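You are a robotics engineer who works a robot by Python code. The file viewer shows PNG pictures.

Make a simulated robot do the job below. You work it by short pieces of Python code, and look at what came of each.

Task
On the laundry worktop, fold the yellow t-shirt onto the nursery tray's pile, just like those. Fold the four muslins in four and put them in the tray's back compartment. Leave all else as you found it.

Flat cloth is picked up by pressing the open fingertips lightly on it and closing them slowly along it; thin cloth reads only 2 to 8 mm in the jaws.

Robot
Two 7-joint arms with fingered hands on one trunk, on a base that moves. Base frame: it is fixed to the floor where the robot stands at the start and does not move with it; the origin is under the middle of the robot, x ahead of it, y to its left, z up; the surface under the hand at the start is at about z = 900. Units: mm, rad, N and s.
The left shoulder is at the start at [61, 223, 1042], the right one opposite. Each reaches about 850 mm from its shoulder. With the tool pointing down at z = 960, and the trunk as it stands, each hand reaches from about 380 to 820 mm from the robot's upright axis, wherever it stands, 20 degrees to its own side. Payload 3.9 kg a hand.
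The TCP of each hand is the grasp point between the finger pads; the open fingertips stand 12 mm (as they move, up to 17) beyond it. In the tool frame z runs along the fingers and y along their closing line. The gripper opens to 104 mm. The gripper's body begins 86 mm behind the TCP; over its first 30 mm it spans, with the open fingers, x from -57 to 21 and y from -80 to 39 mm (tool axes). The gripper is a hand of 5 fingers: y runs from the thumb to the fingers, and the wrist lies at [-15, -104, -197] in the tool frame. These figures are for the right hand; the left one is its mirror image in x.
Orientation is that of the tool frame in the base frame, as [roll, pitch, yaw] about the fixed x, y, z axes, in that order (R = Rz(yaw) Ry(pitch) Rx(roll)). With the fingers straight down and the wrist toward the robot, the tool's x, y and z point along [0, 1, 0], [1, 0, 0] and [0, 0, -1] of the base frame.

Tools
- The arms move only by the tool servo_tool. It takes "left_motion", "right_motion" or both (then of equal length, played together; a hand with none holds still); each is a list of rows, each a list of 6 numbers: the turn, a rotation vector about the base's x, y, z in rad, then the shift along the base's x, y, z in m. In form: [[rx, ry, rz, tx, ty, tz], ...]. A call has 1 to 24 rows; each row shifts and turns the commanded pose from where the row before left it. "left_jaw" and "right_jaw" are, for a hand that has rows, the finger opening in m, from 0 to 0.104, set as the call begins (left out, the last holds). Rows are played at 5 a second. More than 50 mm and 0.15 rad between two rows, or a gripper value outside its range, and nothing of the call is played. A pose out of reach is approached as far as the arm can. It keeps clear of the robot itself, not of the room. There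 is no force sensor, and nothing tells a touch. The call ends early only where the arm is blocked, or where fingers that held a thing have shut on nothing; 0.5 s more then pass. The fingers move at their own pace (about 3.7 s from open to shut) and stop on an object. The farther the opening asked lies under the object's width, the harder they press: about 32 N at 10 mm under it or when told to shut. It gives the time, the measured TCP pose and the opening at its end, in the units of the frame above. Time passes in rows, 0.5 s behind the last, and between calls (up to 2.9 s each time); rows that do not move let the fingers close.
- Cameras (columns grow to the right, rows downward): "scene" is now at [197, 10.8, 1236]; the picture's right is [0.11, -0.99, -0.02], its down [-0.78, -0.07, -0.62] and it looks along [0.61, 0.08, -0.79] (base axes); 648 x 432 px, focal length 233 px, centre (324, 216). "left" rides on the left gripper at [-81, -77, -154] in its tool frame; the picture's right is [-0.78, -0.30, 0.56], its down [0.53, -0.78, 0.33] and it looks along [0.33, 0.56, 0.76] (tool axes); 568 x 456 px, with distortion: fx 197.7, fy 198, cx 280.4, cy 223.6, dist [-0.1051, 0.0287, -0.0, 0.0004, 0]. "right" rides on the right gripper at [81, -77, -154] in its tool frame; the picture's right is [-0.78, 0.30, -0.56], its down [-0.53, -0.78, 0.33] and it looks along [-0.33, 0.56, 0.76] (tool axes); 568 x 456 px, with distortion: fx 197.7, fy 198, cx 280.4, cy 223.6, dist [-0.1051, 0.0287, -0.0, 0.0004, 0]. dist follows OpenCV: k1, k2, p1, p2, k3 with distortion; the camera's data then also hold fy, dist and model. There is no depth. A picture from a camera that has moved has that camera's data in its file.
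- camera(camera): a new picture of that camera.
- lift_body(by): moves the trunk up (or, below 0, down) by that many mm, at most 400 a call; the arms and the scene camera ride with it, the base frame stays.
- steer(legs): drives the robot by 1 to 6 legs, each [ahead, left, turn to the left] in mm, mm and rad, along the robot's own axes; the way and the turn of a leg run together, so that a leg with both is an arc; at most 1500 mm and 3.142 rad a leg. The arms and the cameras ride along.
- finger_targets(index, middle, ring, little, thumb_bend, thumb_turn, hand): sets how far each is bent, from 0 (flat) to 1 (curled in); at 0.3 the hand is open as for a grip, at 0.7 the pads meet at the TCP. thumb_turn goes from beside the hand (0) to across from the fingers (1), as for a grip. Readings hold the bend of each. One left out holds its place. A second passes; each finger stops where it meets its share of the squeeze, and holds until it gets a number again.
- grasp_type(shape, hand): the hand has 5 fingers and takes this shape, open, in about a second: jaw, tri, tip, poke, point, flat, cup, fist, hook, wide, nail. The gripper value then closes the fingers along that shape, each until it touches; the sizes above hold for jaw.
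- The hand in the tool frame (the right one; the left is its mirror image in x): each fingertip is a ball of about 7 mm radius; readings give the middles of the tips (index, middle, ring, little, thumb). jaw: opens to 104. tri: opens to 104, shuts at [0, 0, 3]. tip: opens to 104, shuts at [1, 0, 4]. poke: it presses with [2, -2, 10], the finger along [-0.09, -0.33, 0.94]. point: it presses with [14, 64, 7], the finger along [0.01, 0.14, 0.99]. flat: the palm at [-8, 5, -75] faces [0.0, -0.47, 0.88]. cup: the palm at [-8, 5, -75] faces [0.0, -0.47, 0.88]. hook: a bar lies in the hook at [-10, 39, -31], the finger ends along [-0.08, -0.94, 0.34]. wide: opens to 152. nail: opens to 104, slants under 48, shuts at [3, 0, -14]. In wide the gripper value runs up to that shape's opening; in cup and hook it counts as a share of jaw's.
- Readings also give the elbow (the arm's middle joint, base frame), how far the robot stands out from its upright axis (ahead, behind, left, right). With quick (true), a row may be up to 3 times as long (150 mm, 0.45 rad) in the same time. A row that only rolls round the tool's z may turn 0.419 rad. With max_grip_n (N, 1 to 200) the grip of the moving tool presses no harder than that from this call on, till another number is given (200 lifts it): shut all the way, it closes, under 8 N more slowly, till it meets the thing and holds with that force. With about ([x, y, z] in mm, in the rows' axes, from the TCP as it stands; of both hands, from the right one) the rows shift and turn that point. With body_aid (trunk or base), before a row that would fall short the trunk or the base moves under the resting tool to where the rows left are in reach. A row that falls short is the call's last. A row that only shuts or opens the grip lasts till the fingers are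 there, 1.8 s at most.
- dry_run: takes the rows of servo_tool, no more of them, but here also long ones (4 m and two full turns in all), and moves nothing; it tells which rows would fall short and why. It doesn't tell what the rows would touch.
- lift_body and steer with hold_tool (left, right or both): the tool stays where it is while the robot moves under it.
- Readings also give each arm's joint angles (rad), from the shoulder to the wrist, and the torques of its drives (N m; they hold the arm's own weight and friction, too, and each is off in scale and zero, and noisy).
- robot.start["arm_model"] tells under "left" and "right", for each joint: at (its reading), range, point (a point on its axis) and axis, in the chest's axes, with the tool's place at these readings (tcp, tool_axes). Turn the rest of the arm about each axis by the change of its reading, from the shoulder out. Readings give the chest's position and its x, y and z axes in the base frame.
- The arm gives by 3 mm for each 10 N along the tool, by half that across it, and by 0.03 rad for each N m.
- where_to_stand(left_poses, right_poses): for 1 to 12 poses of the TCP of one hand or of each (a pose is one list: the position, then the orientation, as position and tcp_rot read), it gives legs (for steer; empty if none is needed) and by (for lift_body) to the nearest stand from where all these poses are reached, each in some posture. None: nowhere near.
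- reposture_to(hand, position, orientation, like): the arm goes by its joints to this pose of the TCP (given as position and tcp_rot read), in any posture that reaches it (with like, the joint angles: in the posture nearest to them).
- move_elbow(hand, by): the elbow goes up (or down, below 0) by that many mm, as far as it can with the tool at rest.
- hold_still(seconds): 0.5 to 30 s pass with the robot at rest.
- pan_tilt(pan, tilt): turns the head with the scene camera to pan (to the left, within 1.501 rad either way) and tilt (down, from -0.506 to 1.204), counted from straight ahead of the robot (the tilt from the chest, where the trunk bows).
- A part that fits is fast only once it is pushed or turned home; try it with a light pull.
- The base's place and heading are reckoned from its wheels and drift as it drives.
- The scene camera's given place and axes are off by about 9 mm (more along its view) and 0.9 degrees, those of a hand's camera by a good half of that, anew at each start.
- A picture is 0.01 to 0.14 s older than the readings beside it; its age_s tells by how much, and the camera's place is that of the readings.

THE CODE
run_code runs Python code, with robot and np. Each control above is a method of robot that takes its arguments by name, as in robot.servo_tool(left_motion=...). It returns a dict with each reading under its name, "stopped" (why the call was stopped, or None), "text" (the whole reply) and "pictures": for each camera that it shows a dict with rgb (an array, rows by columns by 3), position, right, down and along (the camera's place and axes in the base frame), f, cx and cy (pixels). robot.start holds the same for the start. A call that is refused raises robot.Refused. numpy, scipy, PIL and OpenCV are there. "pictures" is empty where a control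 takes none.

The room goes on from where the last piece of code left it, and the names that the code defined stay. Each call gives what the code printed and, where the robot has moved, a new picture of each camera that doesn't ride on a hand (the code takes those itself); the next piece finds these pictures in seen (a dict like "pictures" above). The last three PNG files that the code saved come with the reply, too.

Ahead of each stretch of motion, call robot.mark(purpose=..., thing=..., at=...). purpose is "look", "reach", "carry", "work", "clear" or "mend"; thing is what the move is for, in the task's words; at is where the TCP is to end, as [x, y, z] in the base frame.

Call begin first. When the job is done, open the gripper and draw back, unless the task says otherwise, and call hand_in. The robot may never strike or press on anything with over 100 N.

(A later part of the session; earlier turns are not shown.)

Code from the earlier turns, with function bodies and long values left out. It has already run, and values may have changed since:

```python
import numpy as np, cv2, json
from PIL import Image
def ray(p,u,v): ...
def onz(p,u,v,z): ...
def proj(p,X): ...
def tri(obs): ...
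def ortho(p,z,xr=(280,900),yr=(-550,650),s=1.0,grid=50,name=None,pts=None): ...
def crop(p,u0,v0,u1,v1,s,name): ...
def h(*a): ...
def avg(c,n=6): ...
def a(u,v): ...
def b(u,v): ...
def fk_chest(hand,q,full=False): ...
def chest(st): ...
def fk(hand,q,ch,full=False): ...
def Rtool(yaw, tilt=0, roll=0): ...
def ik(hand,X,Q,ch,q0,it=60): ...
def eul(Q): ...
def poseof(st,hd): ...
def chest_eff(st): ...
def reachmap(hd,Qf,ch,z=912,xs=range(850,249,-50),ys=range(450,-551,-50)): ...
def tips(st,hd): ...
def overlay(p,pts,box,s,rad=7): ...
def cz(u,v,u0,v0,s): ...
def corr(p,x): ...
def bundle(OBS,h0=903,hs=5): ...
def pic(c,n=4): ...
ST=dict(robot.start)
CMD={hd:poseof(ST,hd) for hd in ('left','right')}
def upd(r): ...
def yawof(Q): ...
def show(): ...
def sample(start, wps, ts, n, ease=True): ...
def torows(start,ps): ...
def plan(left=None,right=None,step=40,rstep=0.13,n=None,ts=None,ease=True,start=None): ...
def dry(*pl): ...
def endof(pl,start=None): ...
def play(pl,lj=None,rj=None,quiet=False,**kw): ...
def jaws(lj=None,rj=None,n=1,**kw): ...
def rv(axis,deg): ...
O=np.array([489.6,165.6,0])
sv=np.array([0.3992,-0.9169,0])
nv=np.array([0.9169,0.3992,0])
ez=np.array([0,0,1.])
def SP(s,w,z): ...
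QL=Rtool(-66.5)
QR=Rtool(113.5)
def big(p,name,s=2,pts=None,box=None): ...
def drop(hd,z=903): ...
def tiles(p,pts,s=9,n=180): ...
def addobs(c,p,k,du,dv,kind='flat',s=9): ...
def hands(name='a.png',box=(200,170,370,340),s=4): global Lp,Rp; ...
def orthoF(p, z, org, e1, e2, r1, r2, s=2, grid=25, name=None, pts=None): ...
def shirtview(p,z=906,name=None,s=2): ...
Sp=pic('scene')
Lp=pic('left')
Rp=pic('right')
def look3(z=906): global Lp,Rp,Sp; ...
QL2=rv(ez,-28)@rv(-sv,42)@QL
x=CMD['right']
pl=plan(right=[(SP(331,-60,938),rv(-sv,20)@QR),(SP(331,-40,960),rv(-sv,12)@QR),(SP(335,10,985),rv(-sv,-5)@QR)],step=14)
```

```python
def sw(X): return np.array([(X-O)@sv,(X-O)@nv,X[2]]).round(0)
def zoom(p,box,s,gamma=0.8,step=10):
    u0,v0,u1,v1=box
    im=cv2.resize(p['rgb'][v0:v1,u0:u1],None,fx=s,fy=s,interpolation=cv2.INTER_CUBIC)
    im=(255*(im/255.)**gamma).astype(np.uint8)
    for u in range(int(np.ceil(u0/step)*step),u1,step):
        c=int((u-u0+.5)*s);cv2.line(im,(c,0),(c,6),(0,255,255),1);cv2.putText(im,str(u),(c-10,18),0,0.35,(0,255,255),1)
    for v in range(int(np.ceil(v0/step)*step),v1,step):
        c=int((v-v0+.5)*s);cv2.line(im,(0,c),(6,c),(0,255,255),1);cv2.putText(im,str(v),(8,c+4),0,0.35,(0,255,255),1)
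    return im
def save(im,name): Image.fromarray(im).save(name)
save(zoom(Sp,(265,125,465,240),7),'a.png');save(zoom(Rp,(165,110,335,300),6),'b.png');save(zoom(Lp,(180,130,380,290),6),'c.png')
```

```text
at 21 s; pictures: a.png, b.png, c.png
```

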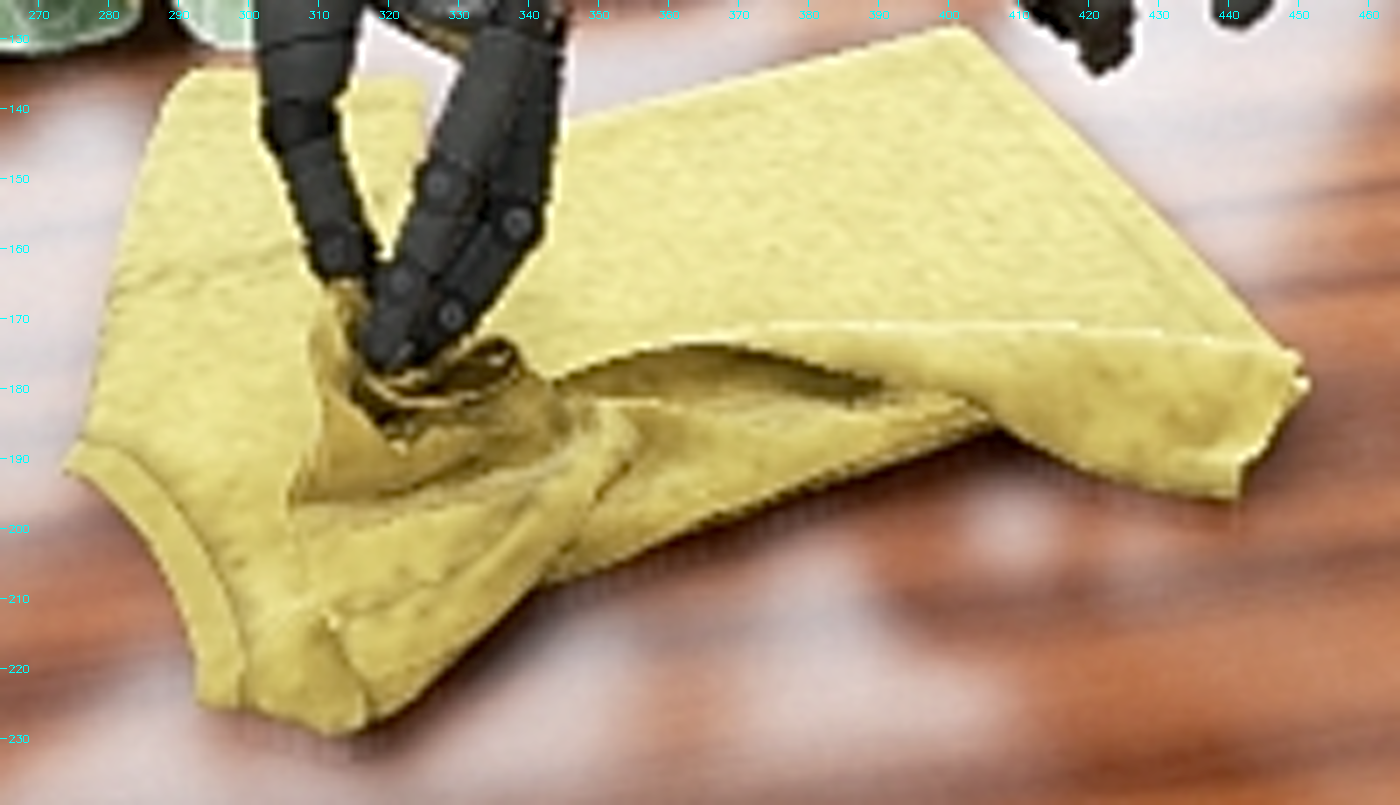

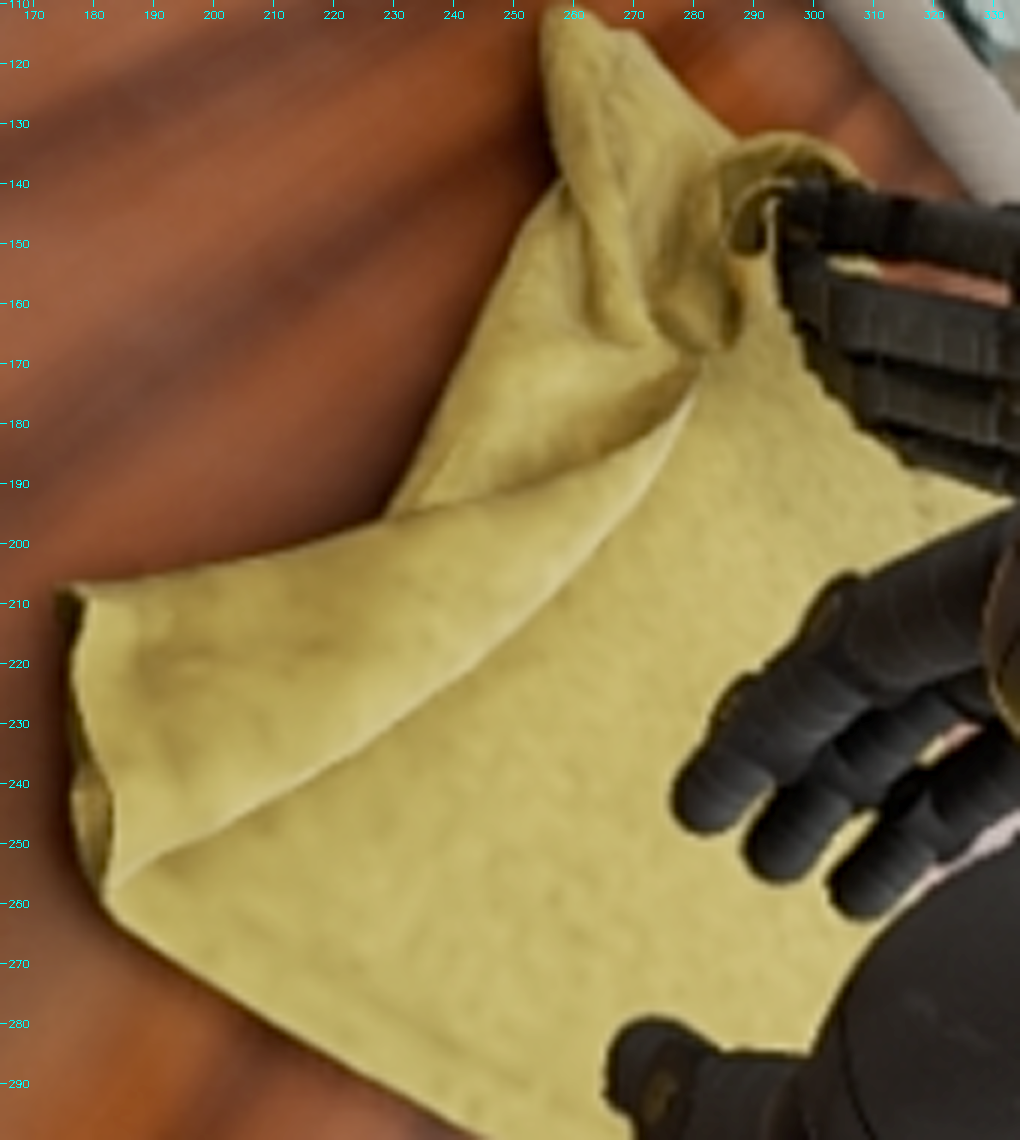

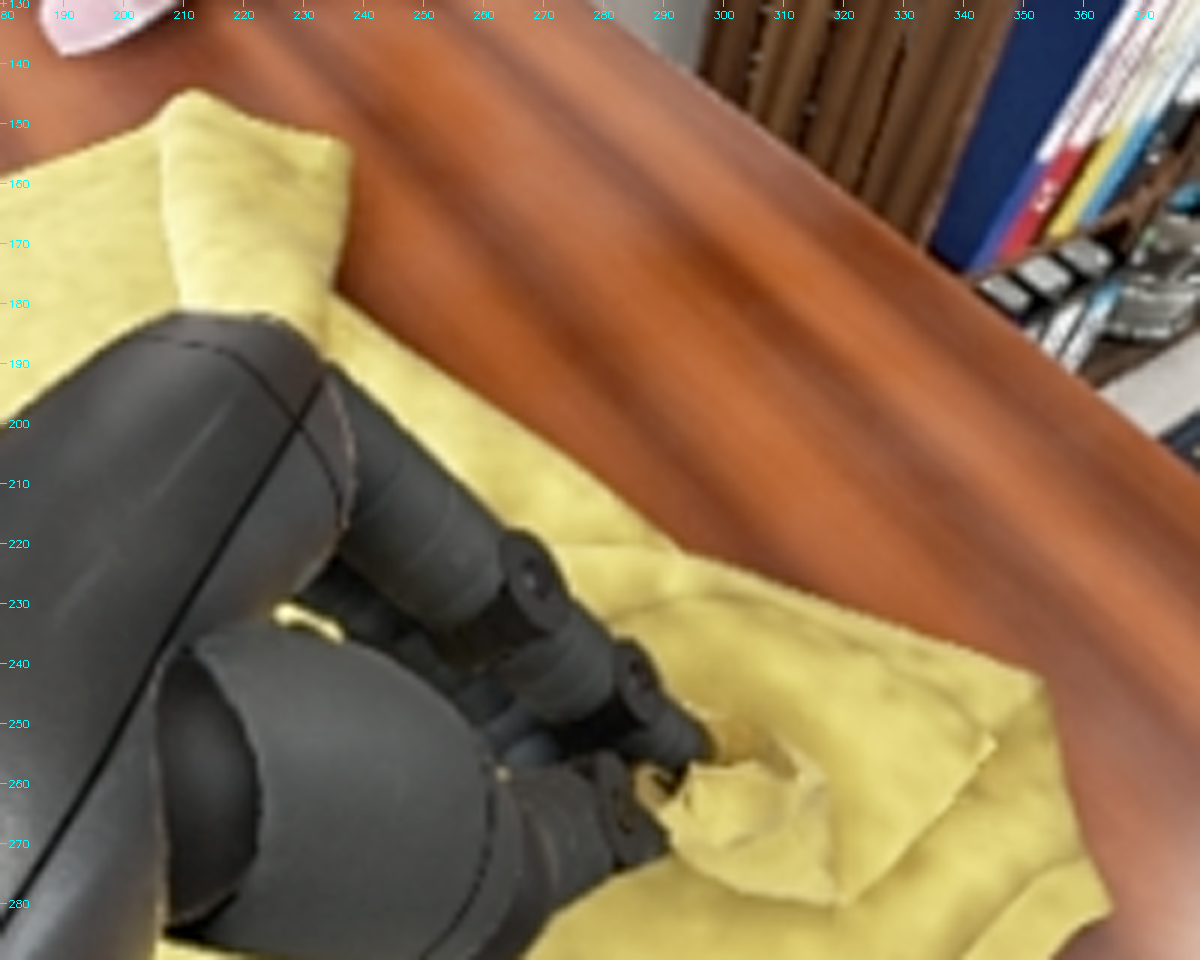

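```python
def T(*obs):
    X,e=tri(obs);return X,e
for n,o in {'corner':[(Sp,441.5,195.5),(Rp,174.5,207),(Lp,238,153)],'hem kink':[(Sp,450,176),(Rp,182,258),(Lp,211,144)],'pit':[(Sp,343.5,179),(Rp,281,171)],'shoulder':[(Sp,313,229),(Rp,256,110),(Lp,353,243)],'colN':[(Sp,292.5,225),(Lp,364.5,281)],'sh2':[(Sp,311.5,213),(Lp,345,253)],'sh3':[(Sp,305.5,196),(Lp,320,280)]}.items():
    X,e=T(*o);print(n,sw(X),e)
```

```text
corner [ 311. -102.  909.] [1.0, 1.1, 1.1]
hem kink [353. -69. 916.] [2.7, 5.6, 6.0]
pit [152.  -6. 914.] [0.5, 0.5]
shoulder [  67. -101.  911.] [4.8, 0.6, 4.5]
colN [ 32. -74. 902.] [0.5, 0.5]
sh2 [ 69. -74. 920.] [1.0, 1.0]
sh3 [ 69. -28. 916.] [0.5, 0.5]
at 21 s; pictures: none, as the robot has not moved
```

```python
robot.mark(purpose='mend',thing='yellow t-shirt, lay the near side flat again',at=[float(v) for v in SP(116,-197,915)])
pl=plan(left=[(SP(108,-50,985),rv(ez,-12)@rv(-sv,28)@QL),(SP(112,-125,975),rv(-sv,12)@QL),(SP(115,-180,935),rv(-sv,2)@QL),(SP(116,-197,915),QL)],step=28)
if dry(pl): play(pl)
look3()
```

```text
DRY 11 rows: every row is in reach
left pos [353.9 -19.  916. ] err [-1.4  0.4  1. ] rot err [-0.3 -0.3  0.3] yaw -66 w 0.0 tipz [905.  904.4 908.4 921.2 907. ] q [ 1.94  0.57 -1.46  2.33  1.41 -1.1   0.7 ]
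right pos [ 628.  -136.4  982.7] err [-4.5  1.2 -2.3] rot err [0.2 0.6 0.4] yaw 114 w 30.4 tipz [971.1 973.  977.7 991.4 972.6] q [ 2.03  0.37 -1.64  0.73  2.38 -1.69 -1.54]
clock 23.2 stopped None
at 23 s; pictures: scene, a.png, b.png, c.png
```

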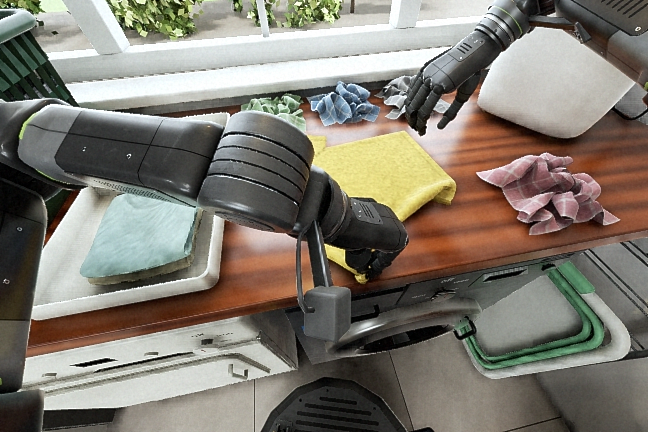

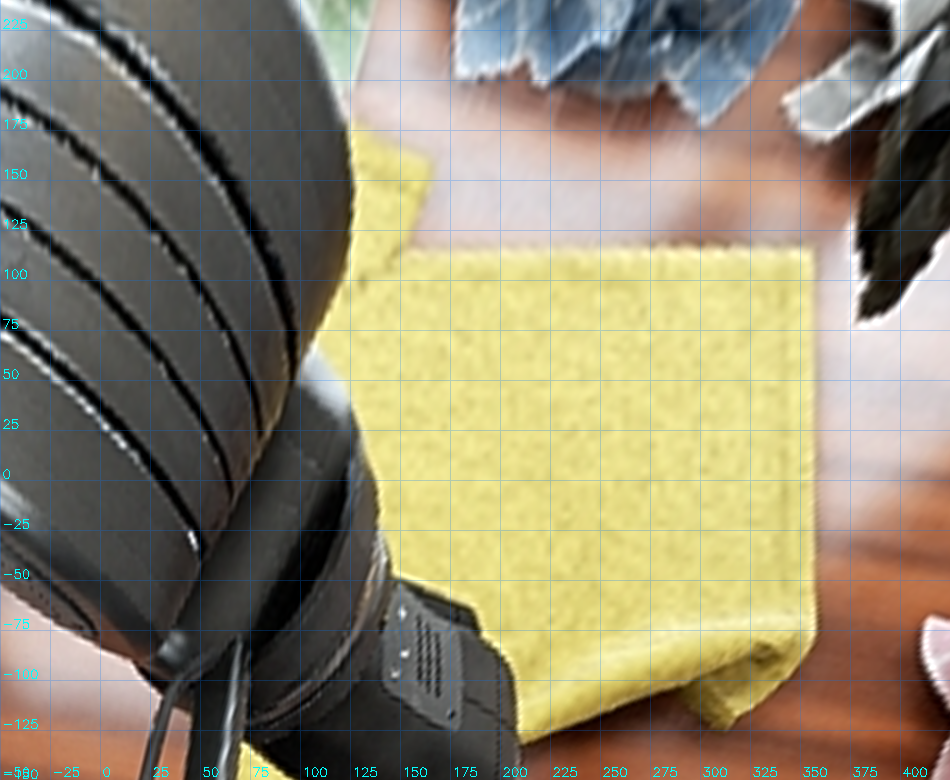

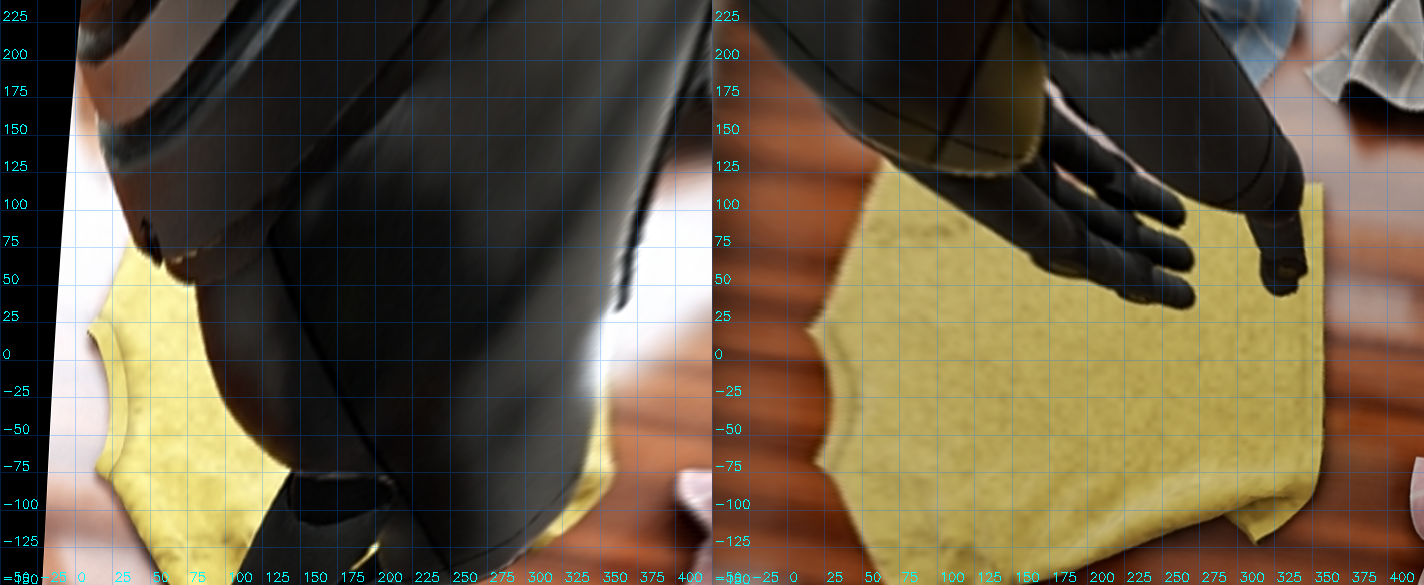

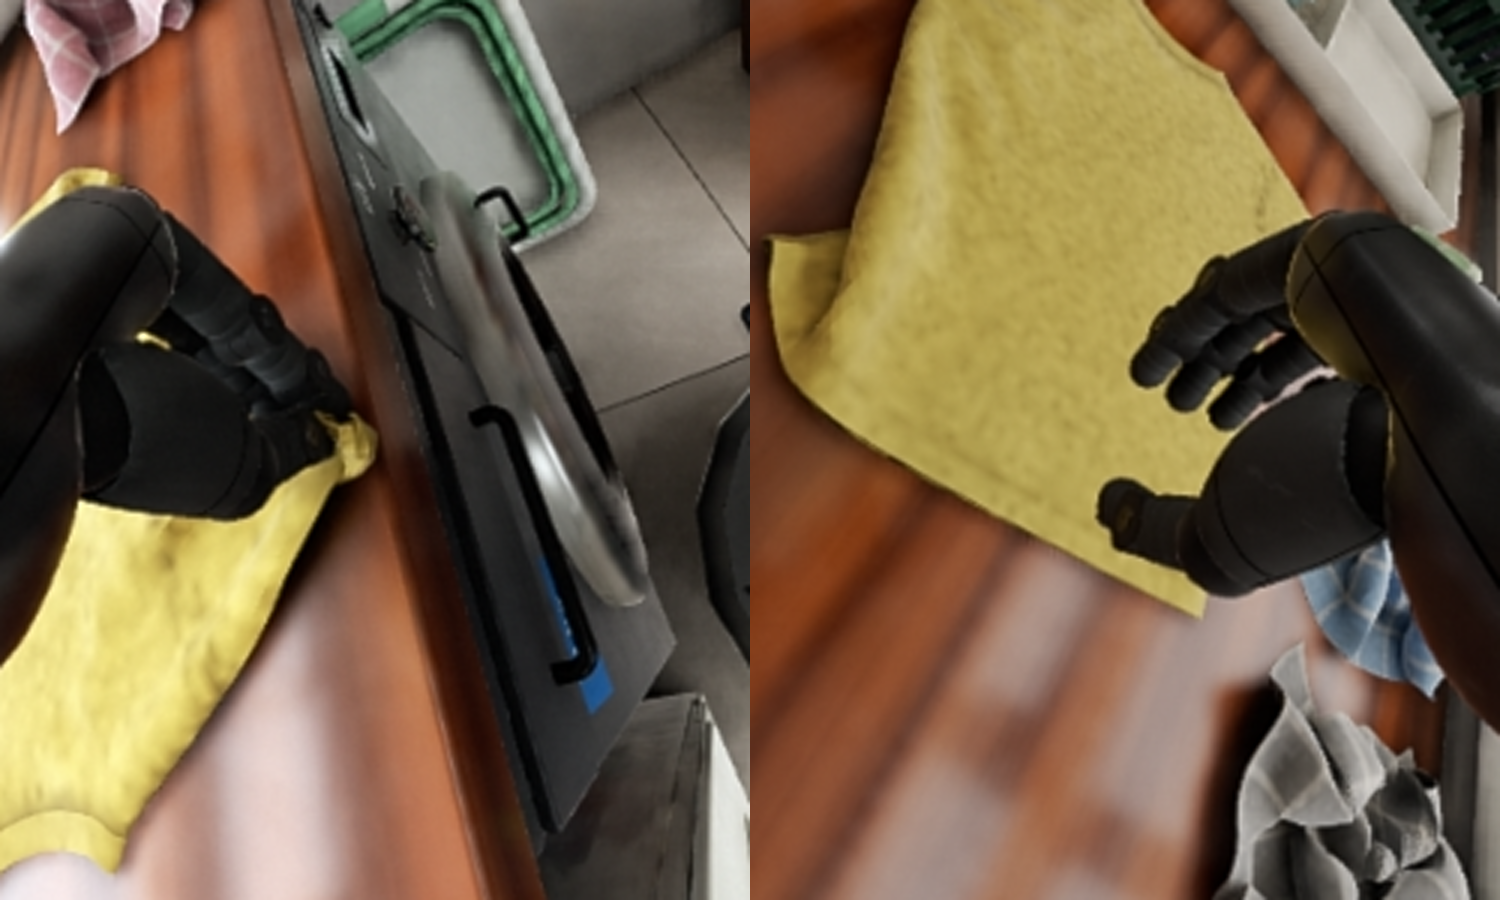

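```python
def withwait(pl,before=0,after=0):
    ps,rows=pl;st={}
    for hd in ps:
        ps[hd][:0]=[CMD[hd]]*before; rows[hd][:0]=[[0.]*6]*before
        ps[hd]+= [ps[hd][-1]]*after; rows[hd]+=[[0.]*6]*after
    return ps,rows
for yl in (15,5,-5,-15):
    pl=withwait(plan(left=[(SP(115,-199,945),Rtool(-60)),(SP(103,-222,955),Rtool(yl))],right=[(SP(330,-10,988),Rtool(102)),(SP(313,-118,950),Rtool(23.5))]),4)
    e=endof(pl)
    p2=plan(left=[(SP(103,-222,913),Rtool(yl))],right=[(SP(313,-118,913),Rtool(23.5))],start=e)
    print(yl);ok=dry(pl,p2)
    if ok: break
```

```text
15
DRY 21 rows: every row is in reach
at 23 s; pictures: scene
```

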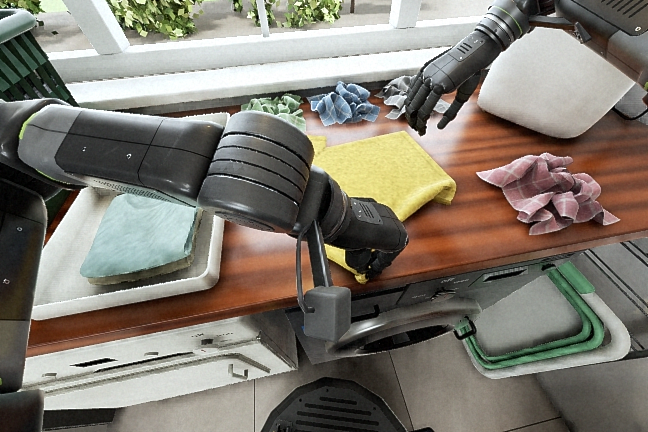

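```python
robot.mark(purpose='reach',thing='yellow t-shirt, near cuff corner and hem corner',at=[float(v) for v in SP(103,-222,913)])
play(pl,lj=28,rj=26)
def shirtview(p,z=906,name=None,s=2,pts=None): return orthoF(p,z,O,sv,nv,(-50,425),(-270,220),s=s,name=name,pts=pts)
def look3(z=906):
    global Sp,Lp,Rp
    Sp=pic('scene');Lp=pic('left');Rp=pic('right');pts=drop('left')+drop('right')
    shirtview(Sp,z,name='a.png',pts=pts);Image.fromarray(np.hstack([shirtview(Lp,z,s=1.5,pts=pts),shirtview(Rp,z,s=1.5,pts=pts)])).save('b.png')
    Image.fromarray(np.hstack([zoom(Lp,(180,120,430,420),3,1,20),zoom(Rp,(150,120,400,420),3,1,20)])).save('c.png')
look3()
```

```text
left pos [324.9 -17.7 953.6] err [-2.3 -0.2 -1.4] rot err [ 0.4 -0.2  0.1] yaw 15 w 26.8 tipz [942.5 942.5 946.4 959.1 942.7] q [ 2.38  0.09 -1.53  2.25  1.67 -1.74  2.39]
right pos [ 503.1 -168.9  947.5] err [-3.3 -0.4 -2.5] rot err [ 0.1 -0.   0.1] yaw 24 w 27.2 tipz [936.3 936.4 941.  952.3 937. ] q [ 2.52  0.92 -2.12  2.11  1.53 -0.93  0.81]
clock 28.2 stopped None
at 28 s; pictures: scene, a.png, b.png, c.png
```

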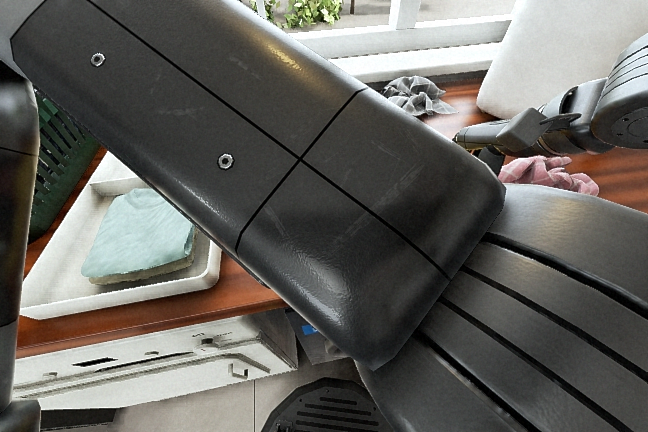

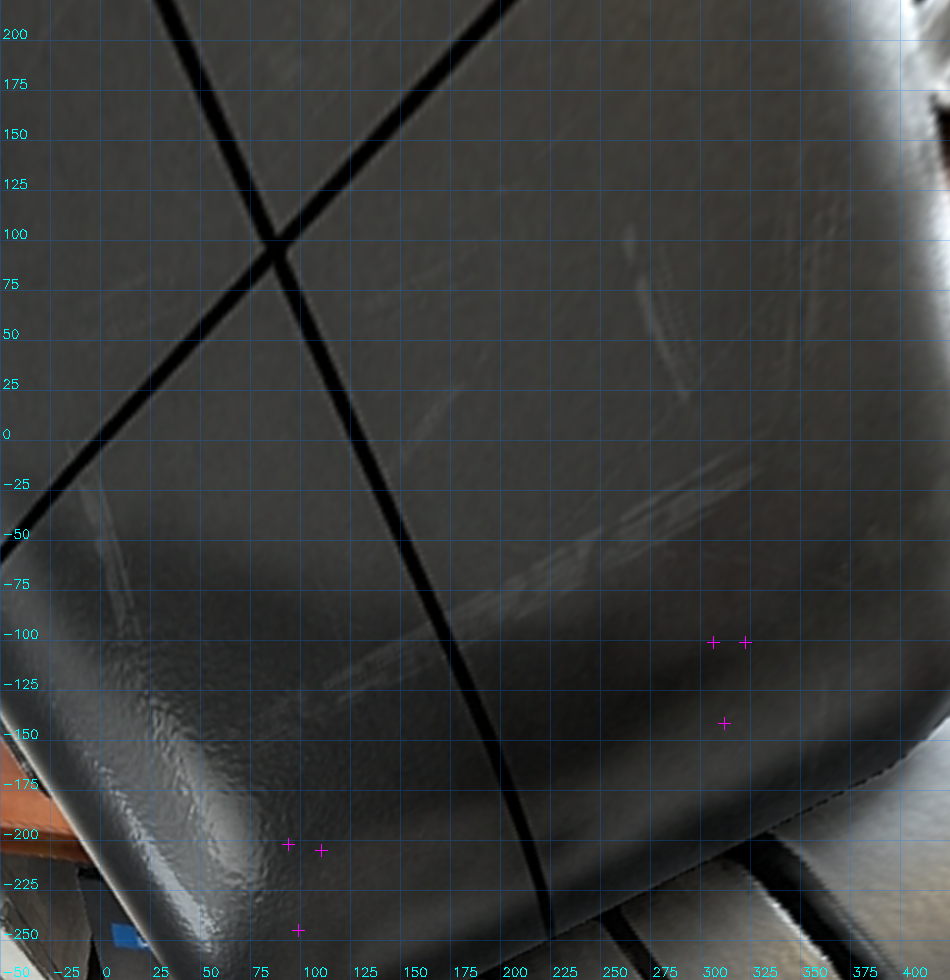

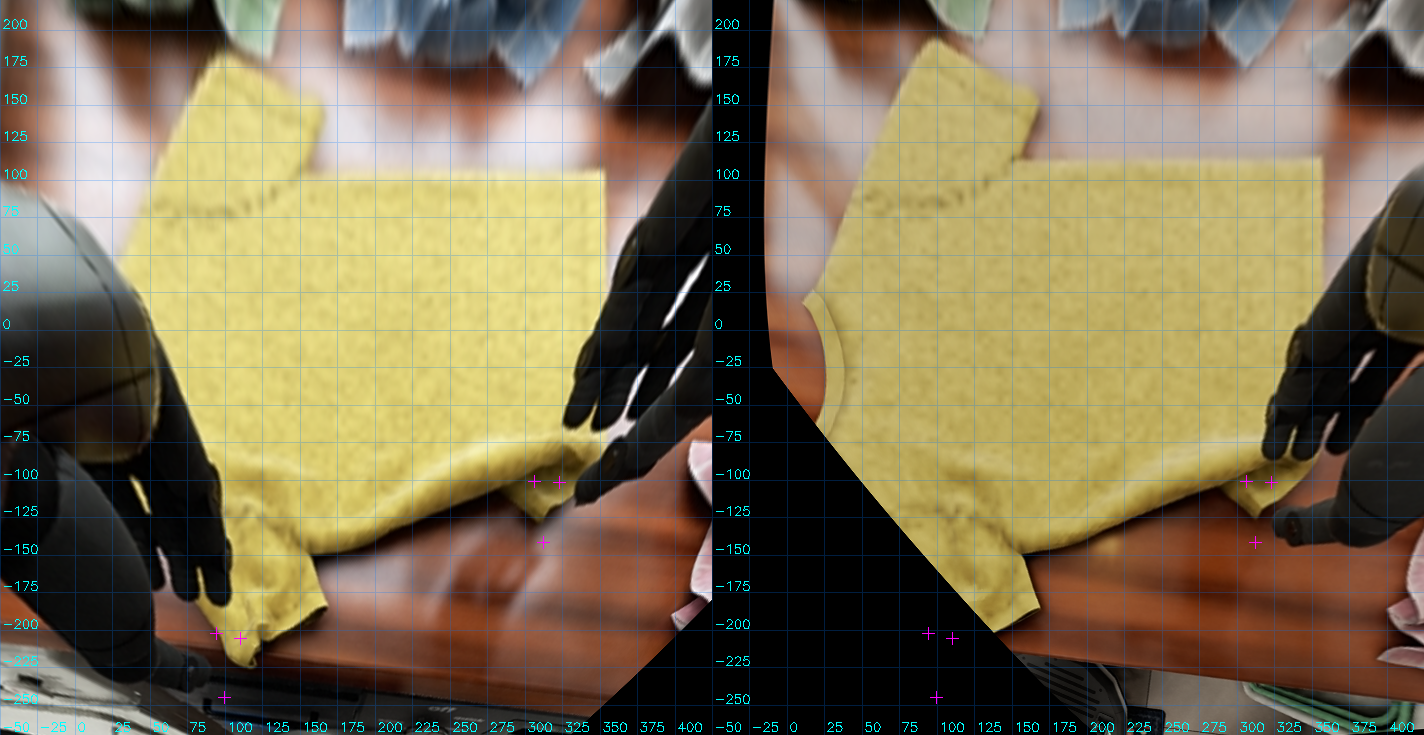

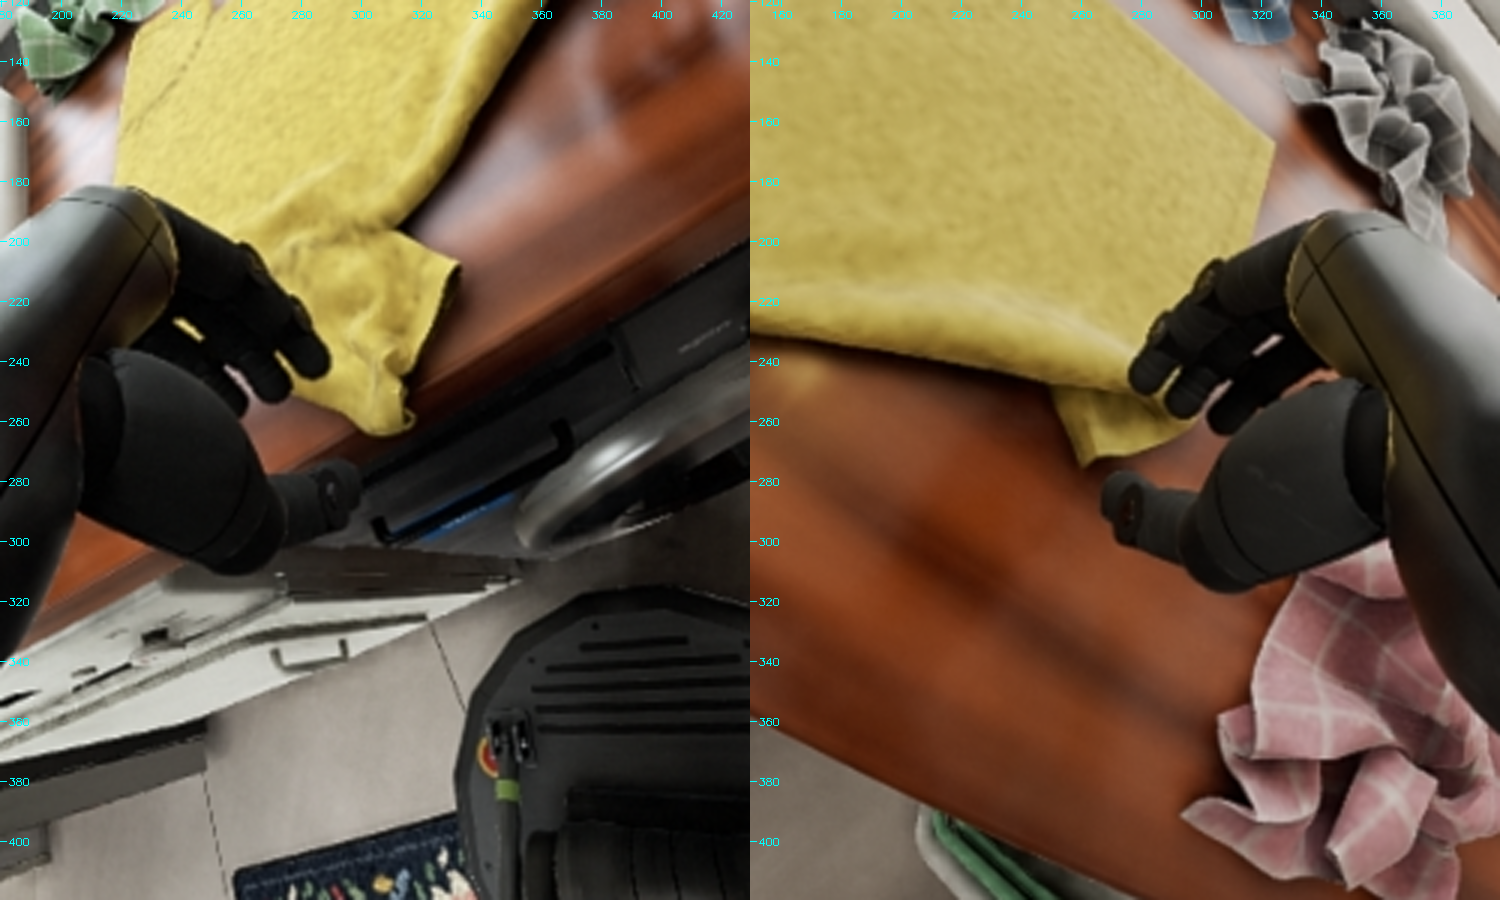

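```python
Q1=Rtool(15,2);Q2=Rtool(23.5,-4)
pl=plan(left=[(SP(108,-215,930),Q1),(SP(108,-215,913.5),Q1)],right=[(SP(319,-131,925),Q2),(SP(319,-131,915),Q2)],step=10)
if dry(pl): play(pl)
hands()
```

```text
DRY 6 rows: every row is in reach
left pos [333.7 -19.8 913.2] err [-1.9 -0.5 -0.3] rot err [ 0.3 -0.1  0. ] yaw 15 w 26.8 tipz [902.7 902.8 906.7 919.5 901.6] q [ 2.31  0.03 -1.64  2.28  1.54 -1.72  2.47]
right pos [ 494.3 -179.1  913.9] err [-2.5  0.1 -1.1] rot err [ 0.  -0.6  0.1] yaw 24 w 26.8 tipz [902.7 901.3 906.3 917.5 904.7] q [ 2.47  0.93 -2.15  2.13  1.5  -0.94  0.8 ]
clock 29.8 stopped None
at 30 s; pictures: scene, a.png
```

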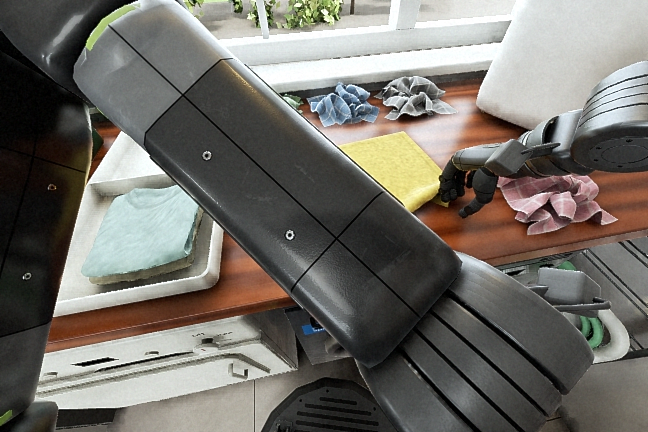

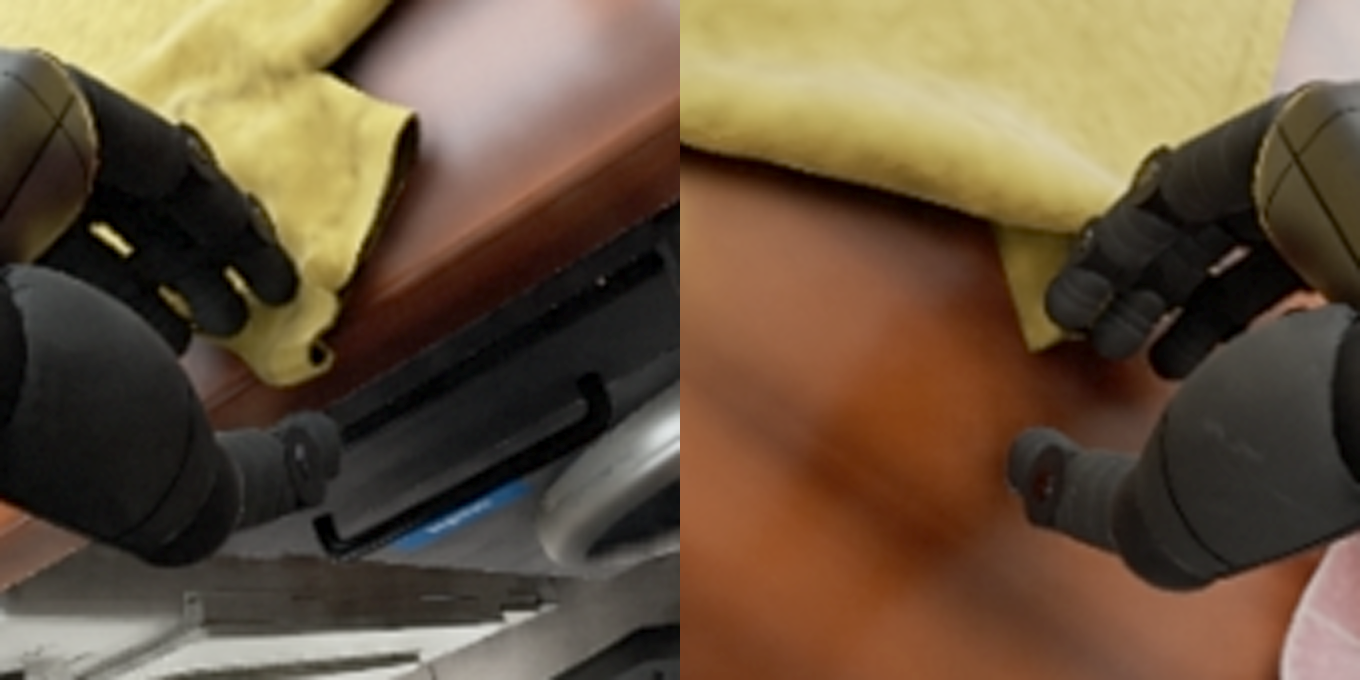

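```python
pl=plan(left=[(SP(108,-212,913),Q1),(SP(107,-202,913),Rtool(15,0))],right=[(SP(325,-138,913.5),Q2),(SP(350,-157,913.5),Q2)],n=6,ts=[0.25,1],ease=False)
play(withwait(pl,0,1),lj=0,max_grip_n=10)
print(ST['left_fingertips'])
hands()
```

```text
left pos [344.8 -13.8 913.8] err [-2.3 -0.7  0.8] rot err [ 0.  -0.1  0.1] yaw 15 w 0.0 tipz [901.5 903.5 905.5 919.8 903.1] q [ 2.3   0.09 -1.65  2.27  1.52 -1.7   2.4 ]
right pos [ 483.  -216.9  914.2] err [-2.4  1.1  0.7] rot err [ 0.2 -0.8  0.2] yaw 24 w 26.4 tipz [901.9 902.1 906.6 917.8 904.9] q [ 2.44  1.09 -2.1   2.16  1.5  -1.    0.68]
clock 31.7 stopped None
[[-6.4, 4.0, 5.3], [9.6, -0.2, 3.3], [27.8, 1.3, 1.3], [42.4, 1.6, -13.0], [1.1, -7.8, 3.7]]
at 32 s; pictures: scene, a.png
```

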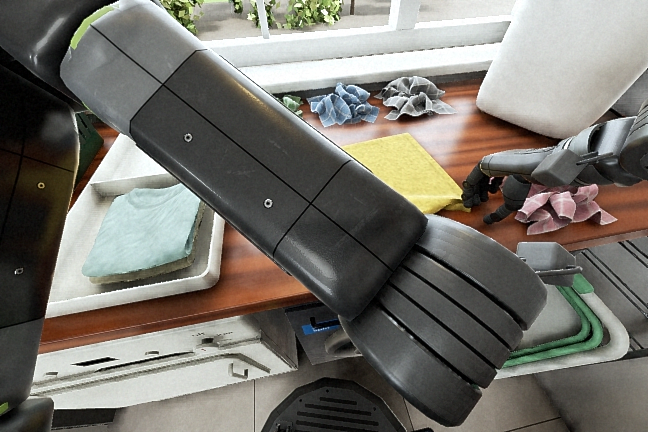

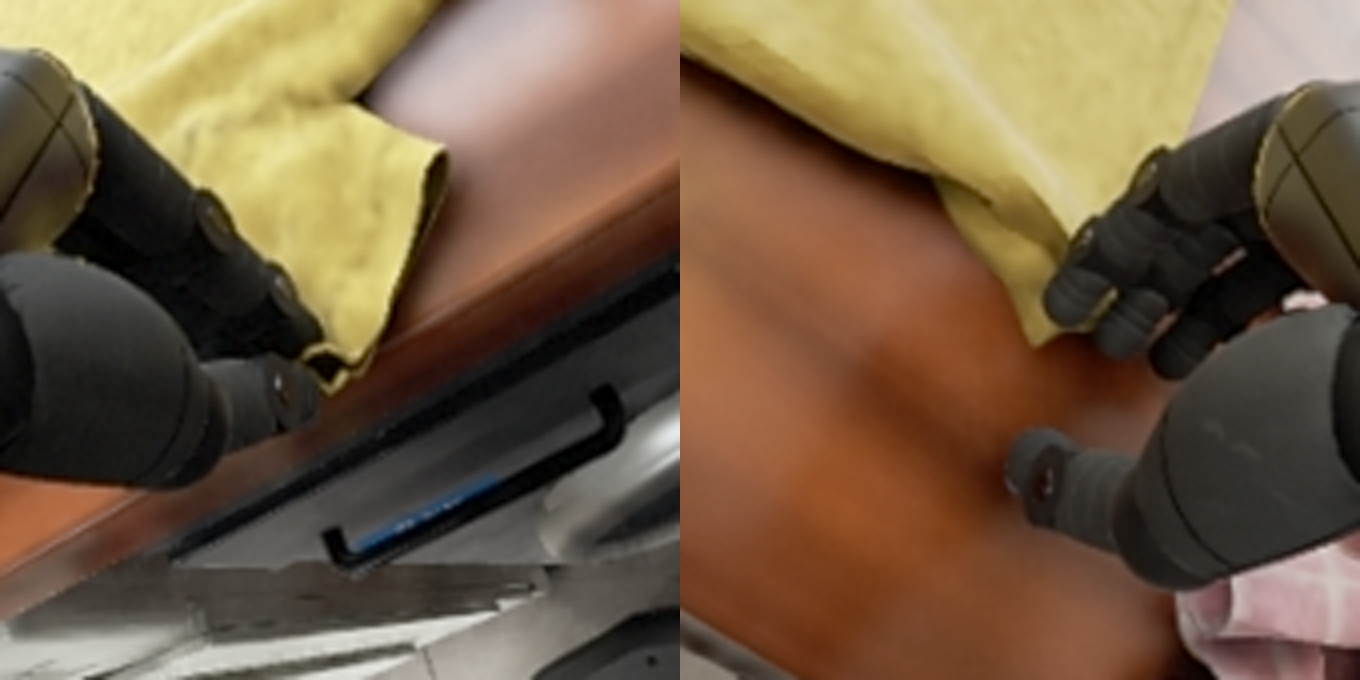

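```python
look3(904)
```

```text
at 32 s; pictures: a.png, b.png, c.png
```

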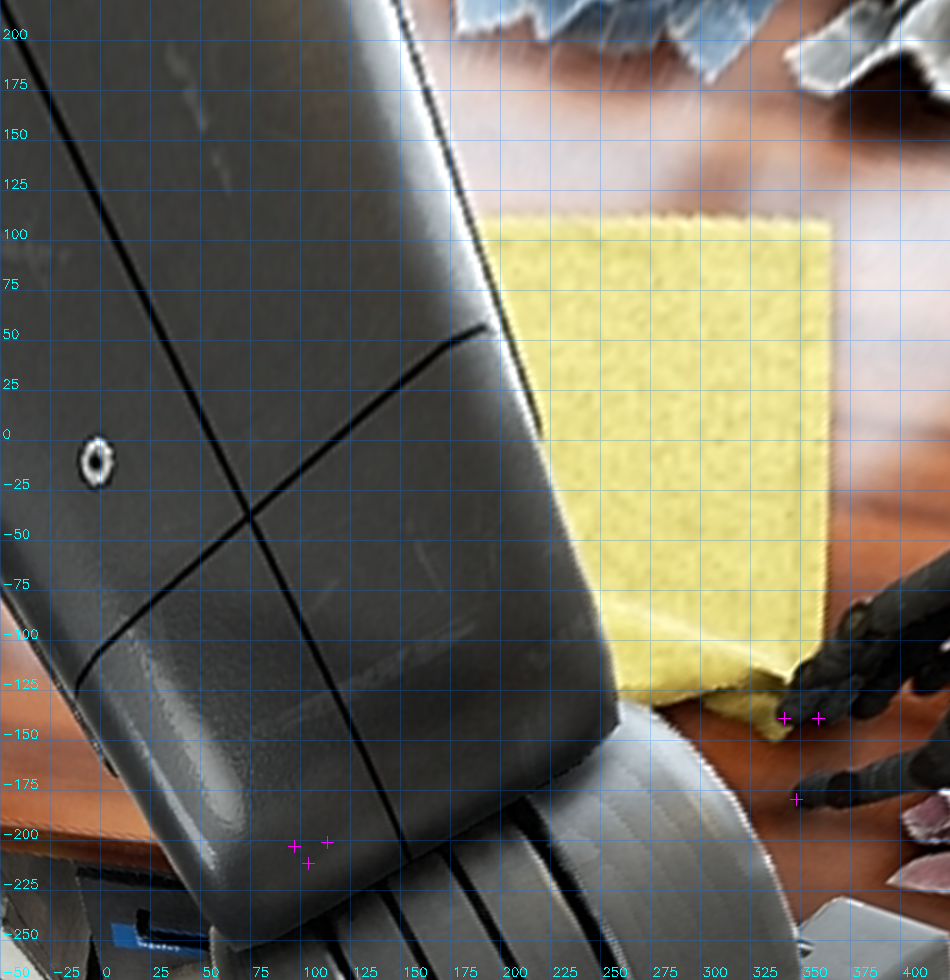

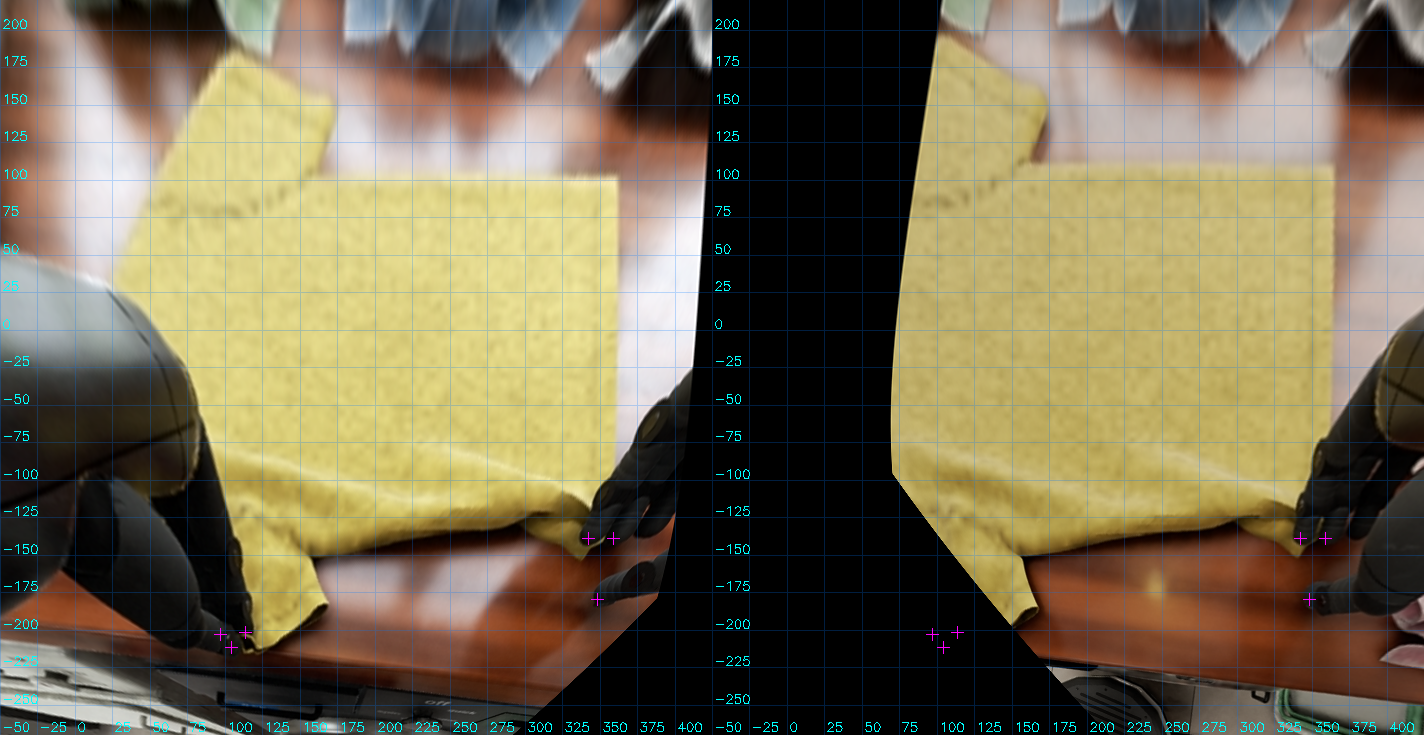

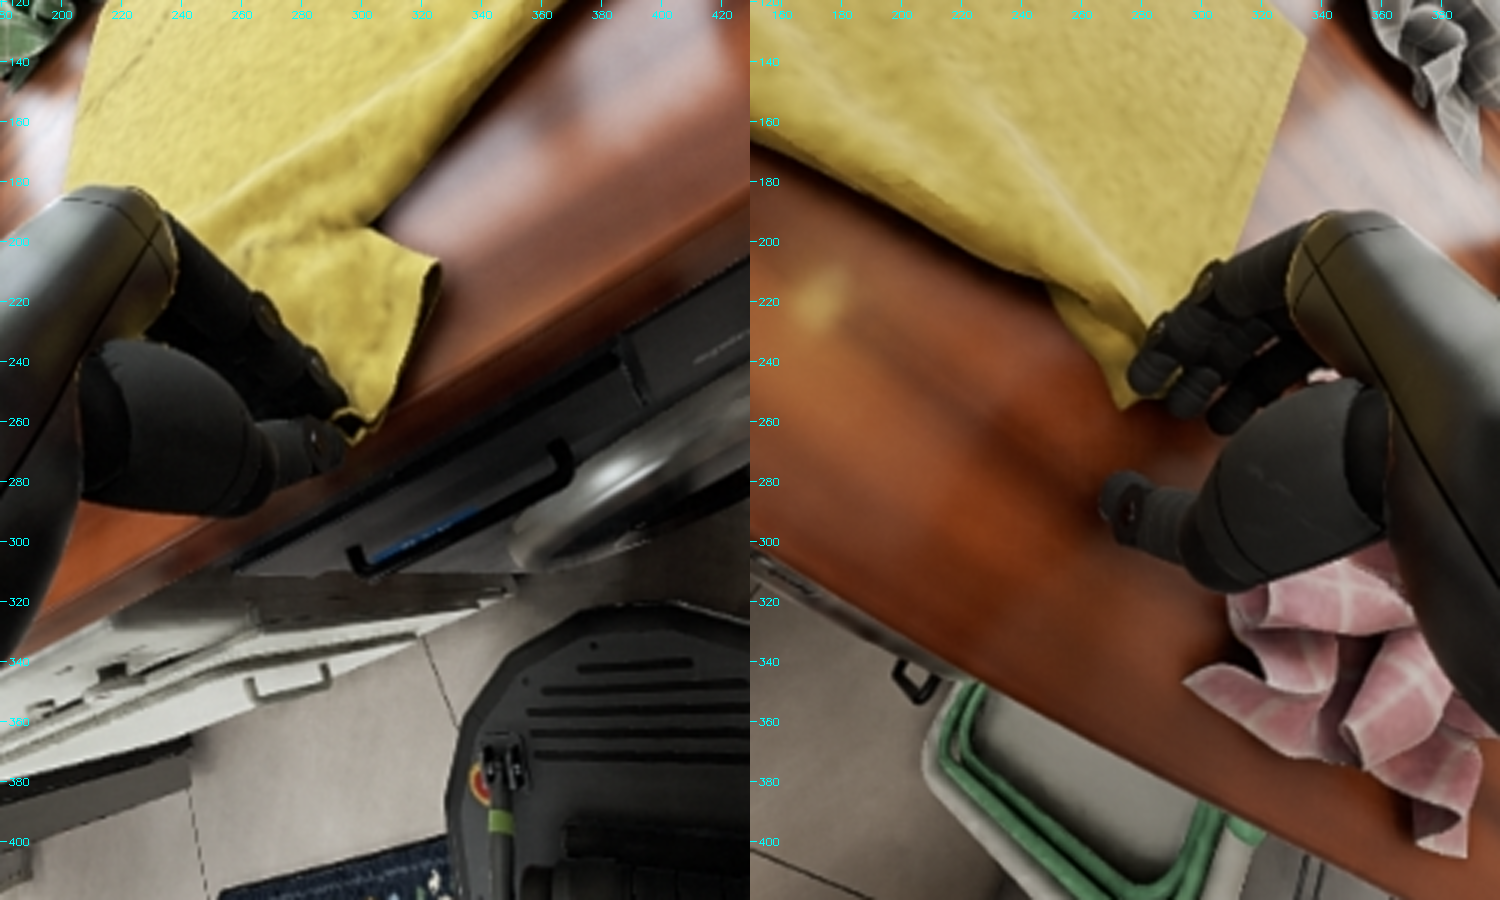

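```python
Q2=Rtool(23.5,0)
robot.mark(purpose='reach',thing='yellow t-shirt, near hem corner',at=[float(v) for v in SP(340,-133,913)])
play(plan(right=[(SP(346,-155,922),Q2),(SP(341,-147,922),Q2),(SP(340,-146,913.5),Q2)],n=4,ease=False),quiet=True)
hands('b.png')
play(withwait(plan(right=[(SP(340,-143,913),Q2),(SP(340,-133,913),Q2)],n=6,ts=[0.25,1],ease=False),0,1),rj=0,max_grip_n=10)
print(ST['right_fingertips'])
hands()
```

```text
left pos [345.  -13.4 913.5] err [-2.1 -0.3  0.5] rot err [ 0.  -0.1  0.1] yaw 15 w 0.0 tipz [903.2 903.2 905.2 919.5 902.8] q [ 2.3   0.09 -1.65  2.27  1.52 -1.7   2.4 ]
right pos [ 501.5 -198.9  913.6] err [-1.9  0.3  0.6] rot err [ 0.2 -0.3 -0.1] yaw 23 w 0.0 tipz [902.8 902.7 906.6 918.2 900.7] q [ 2.4   1.04 -2.08  2.14  1.41 -0.94  0.77]
clock 34.7 stopped None
[[5.8, 1.4, 3.8], [-11.4, 0.1, 3.9], [-27.1, -0.5, 0.0], [-42.2, 1.9, -11.6], [0.0, -7.1, 5.9]]
at 35 s; pictures: scene, b.png, a.png
```

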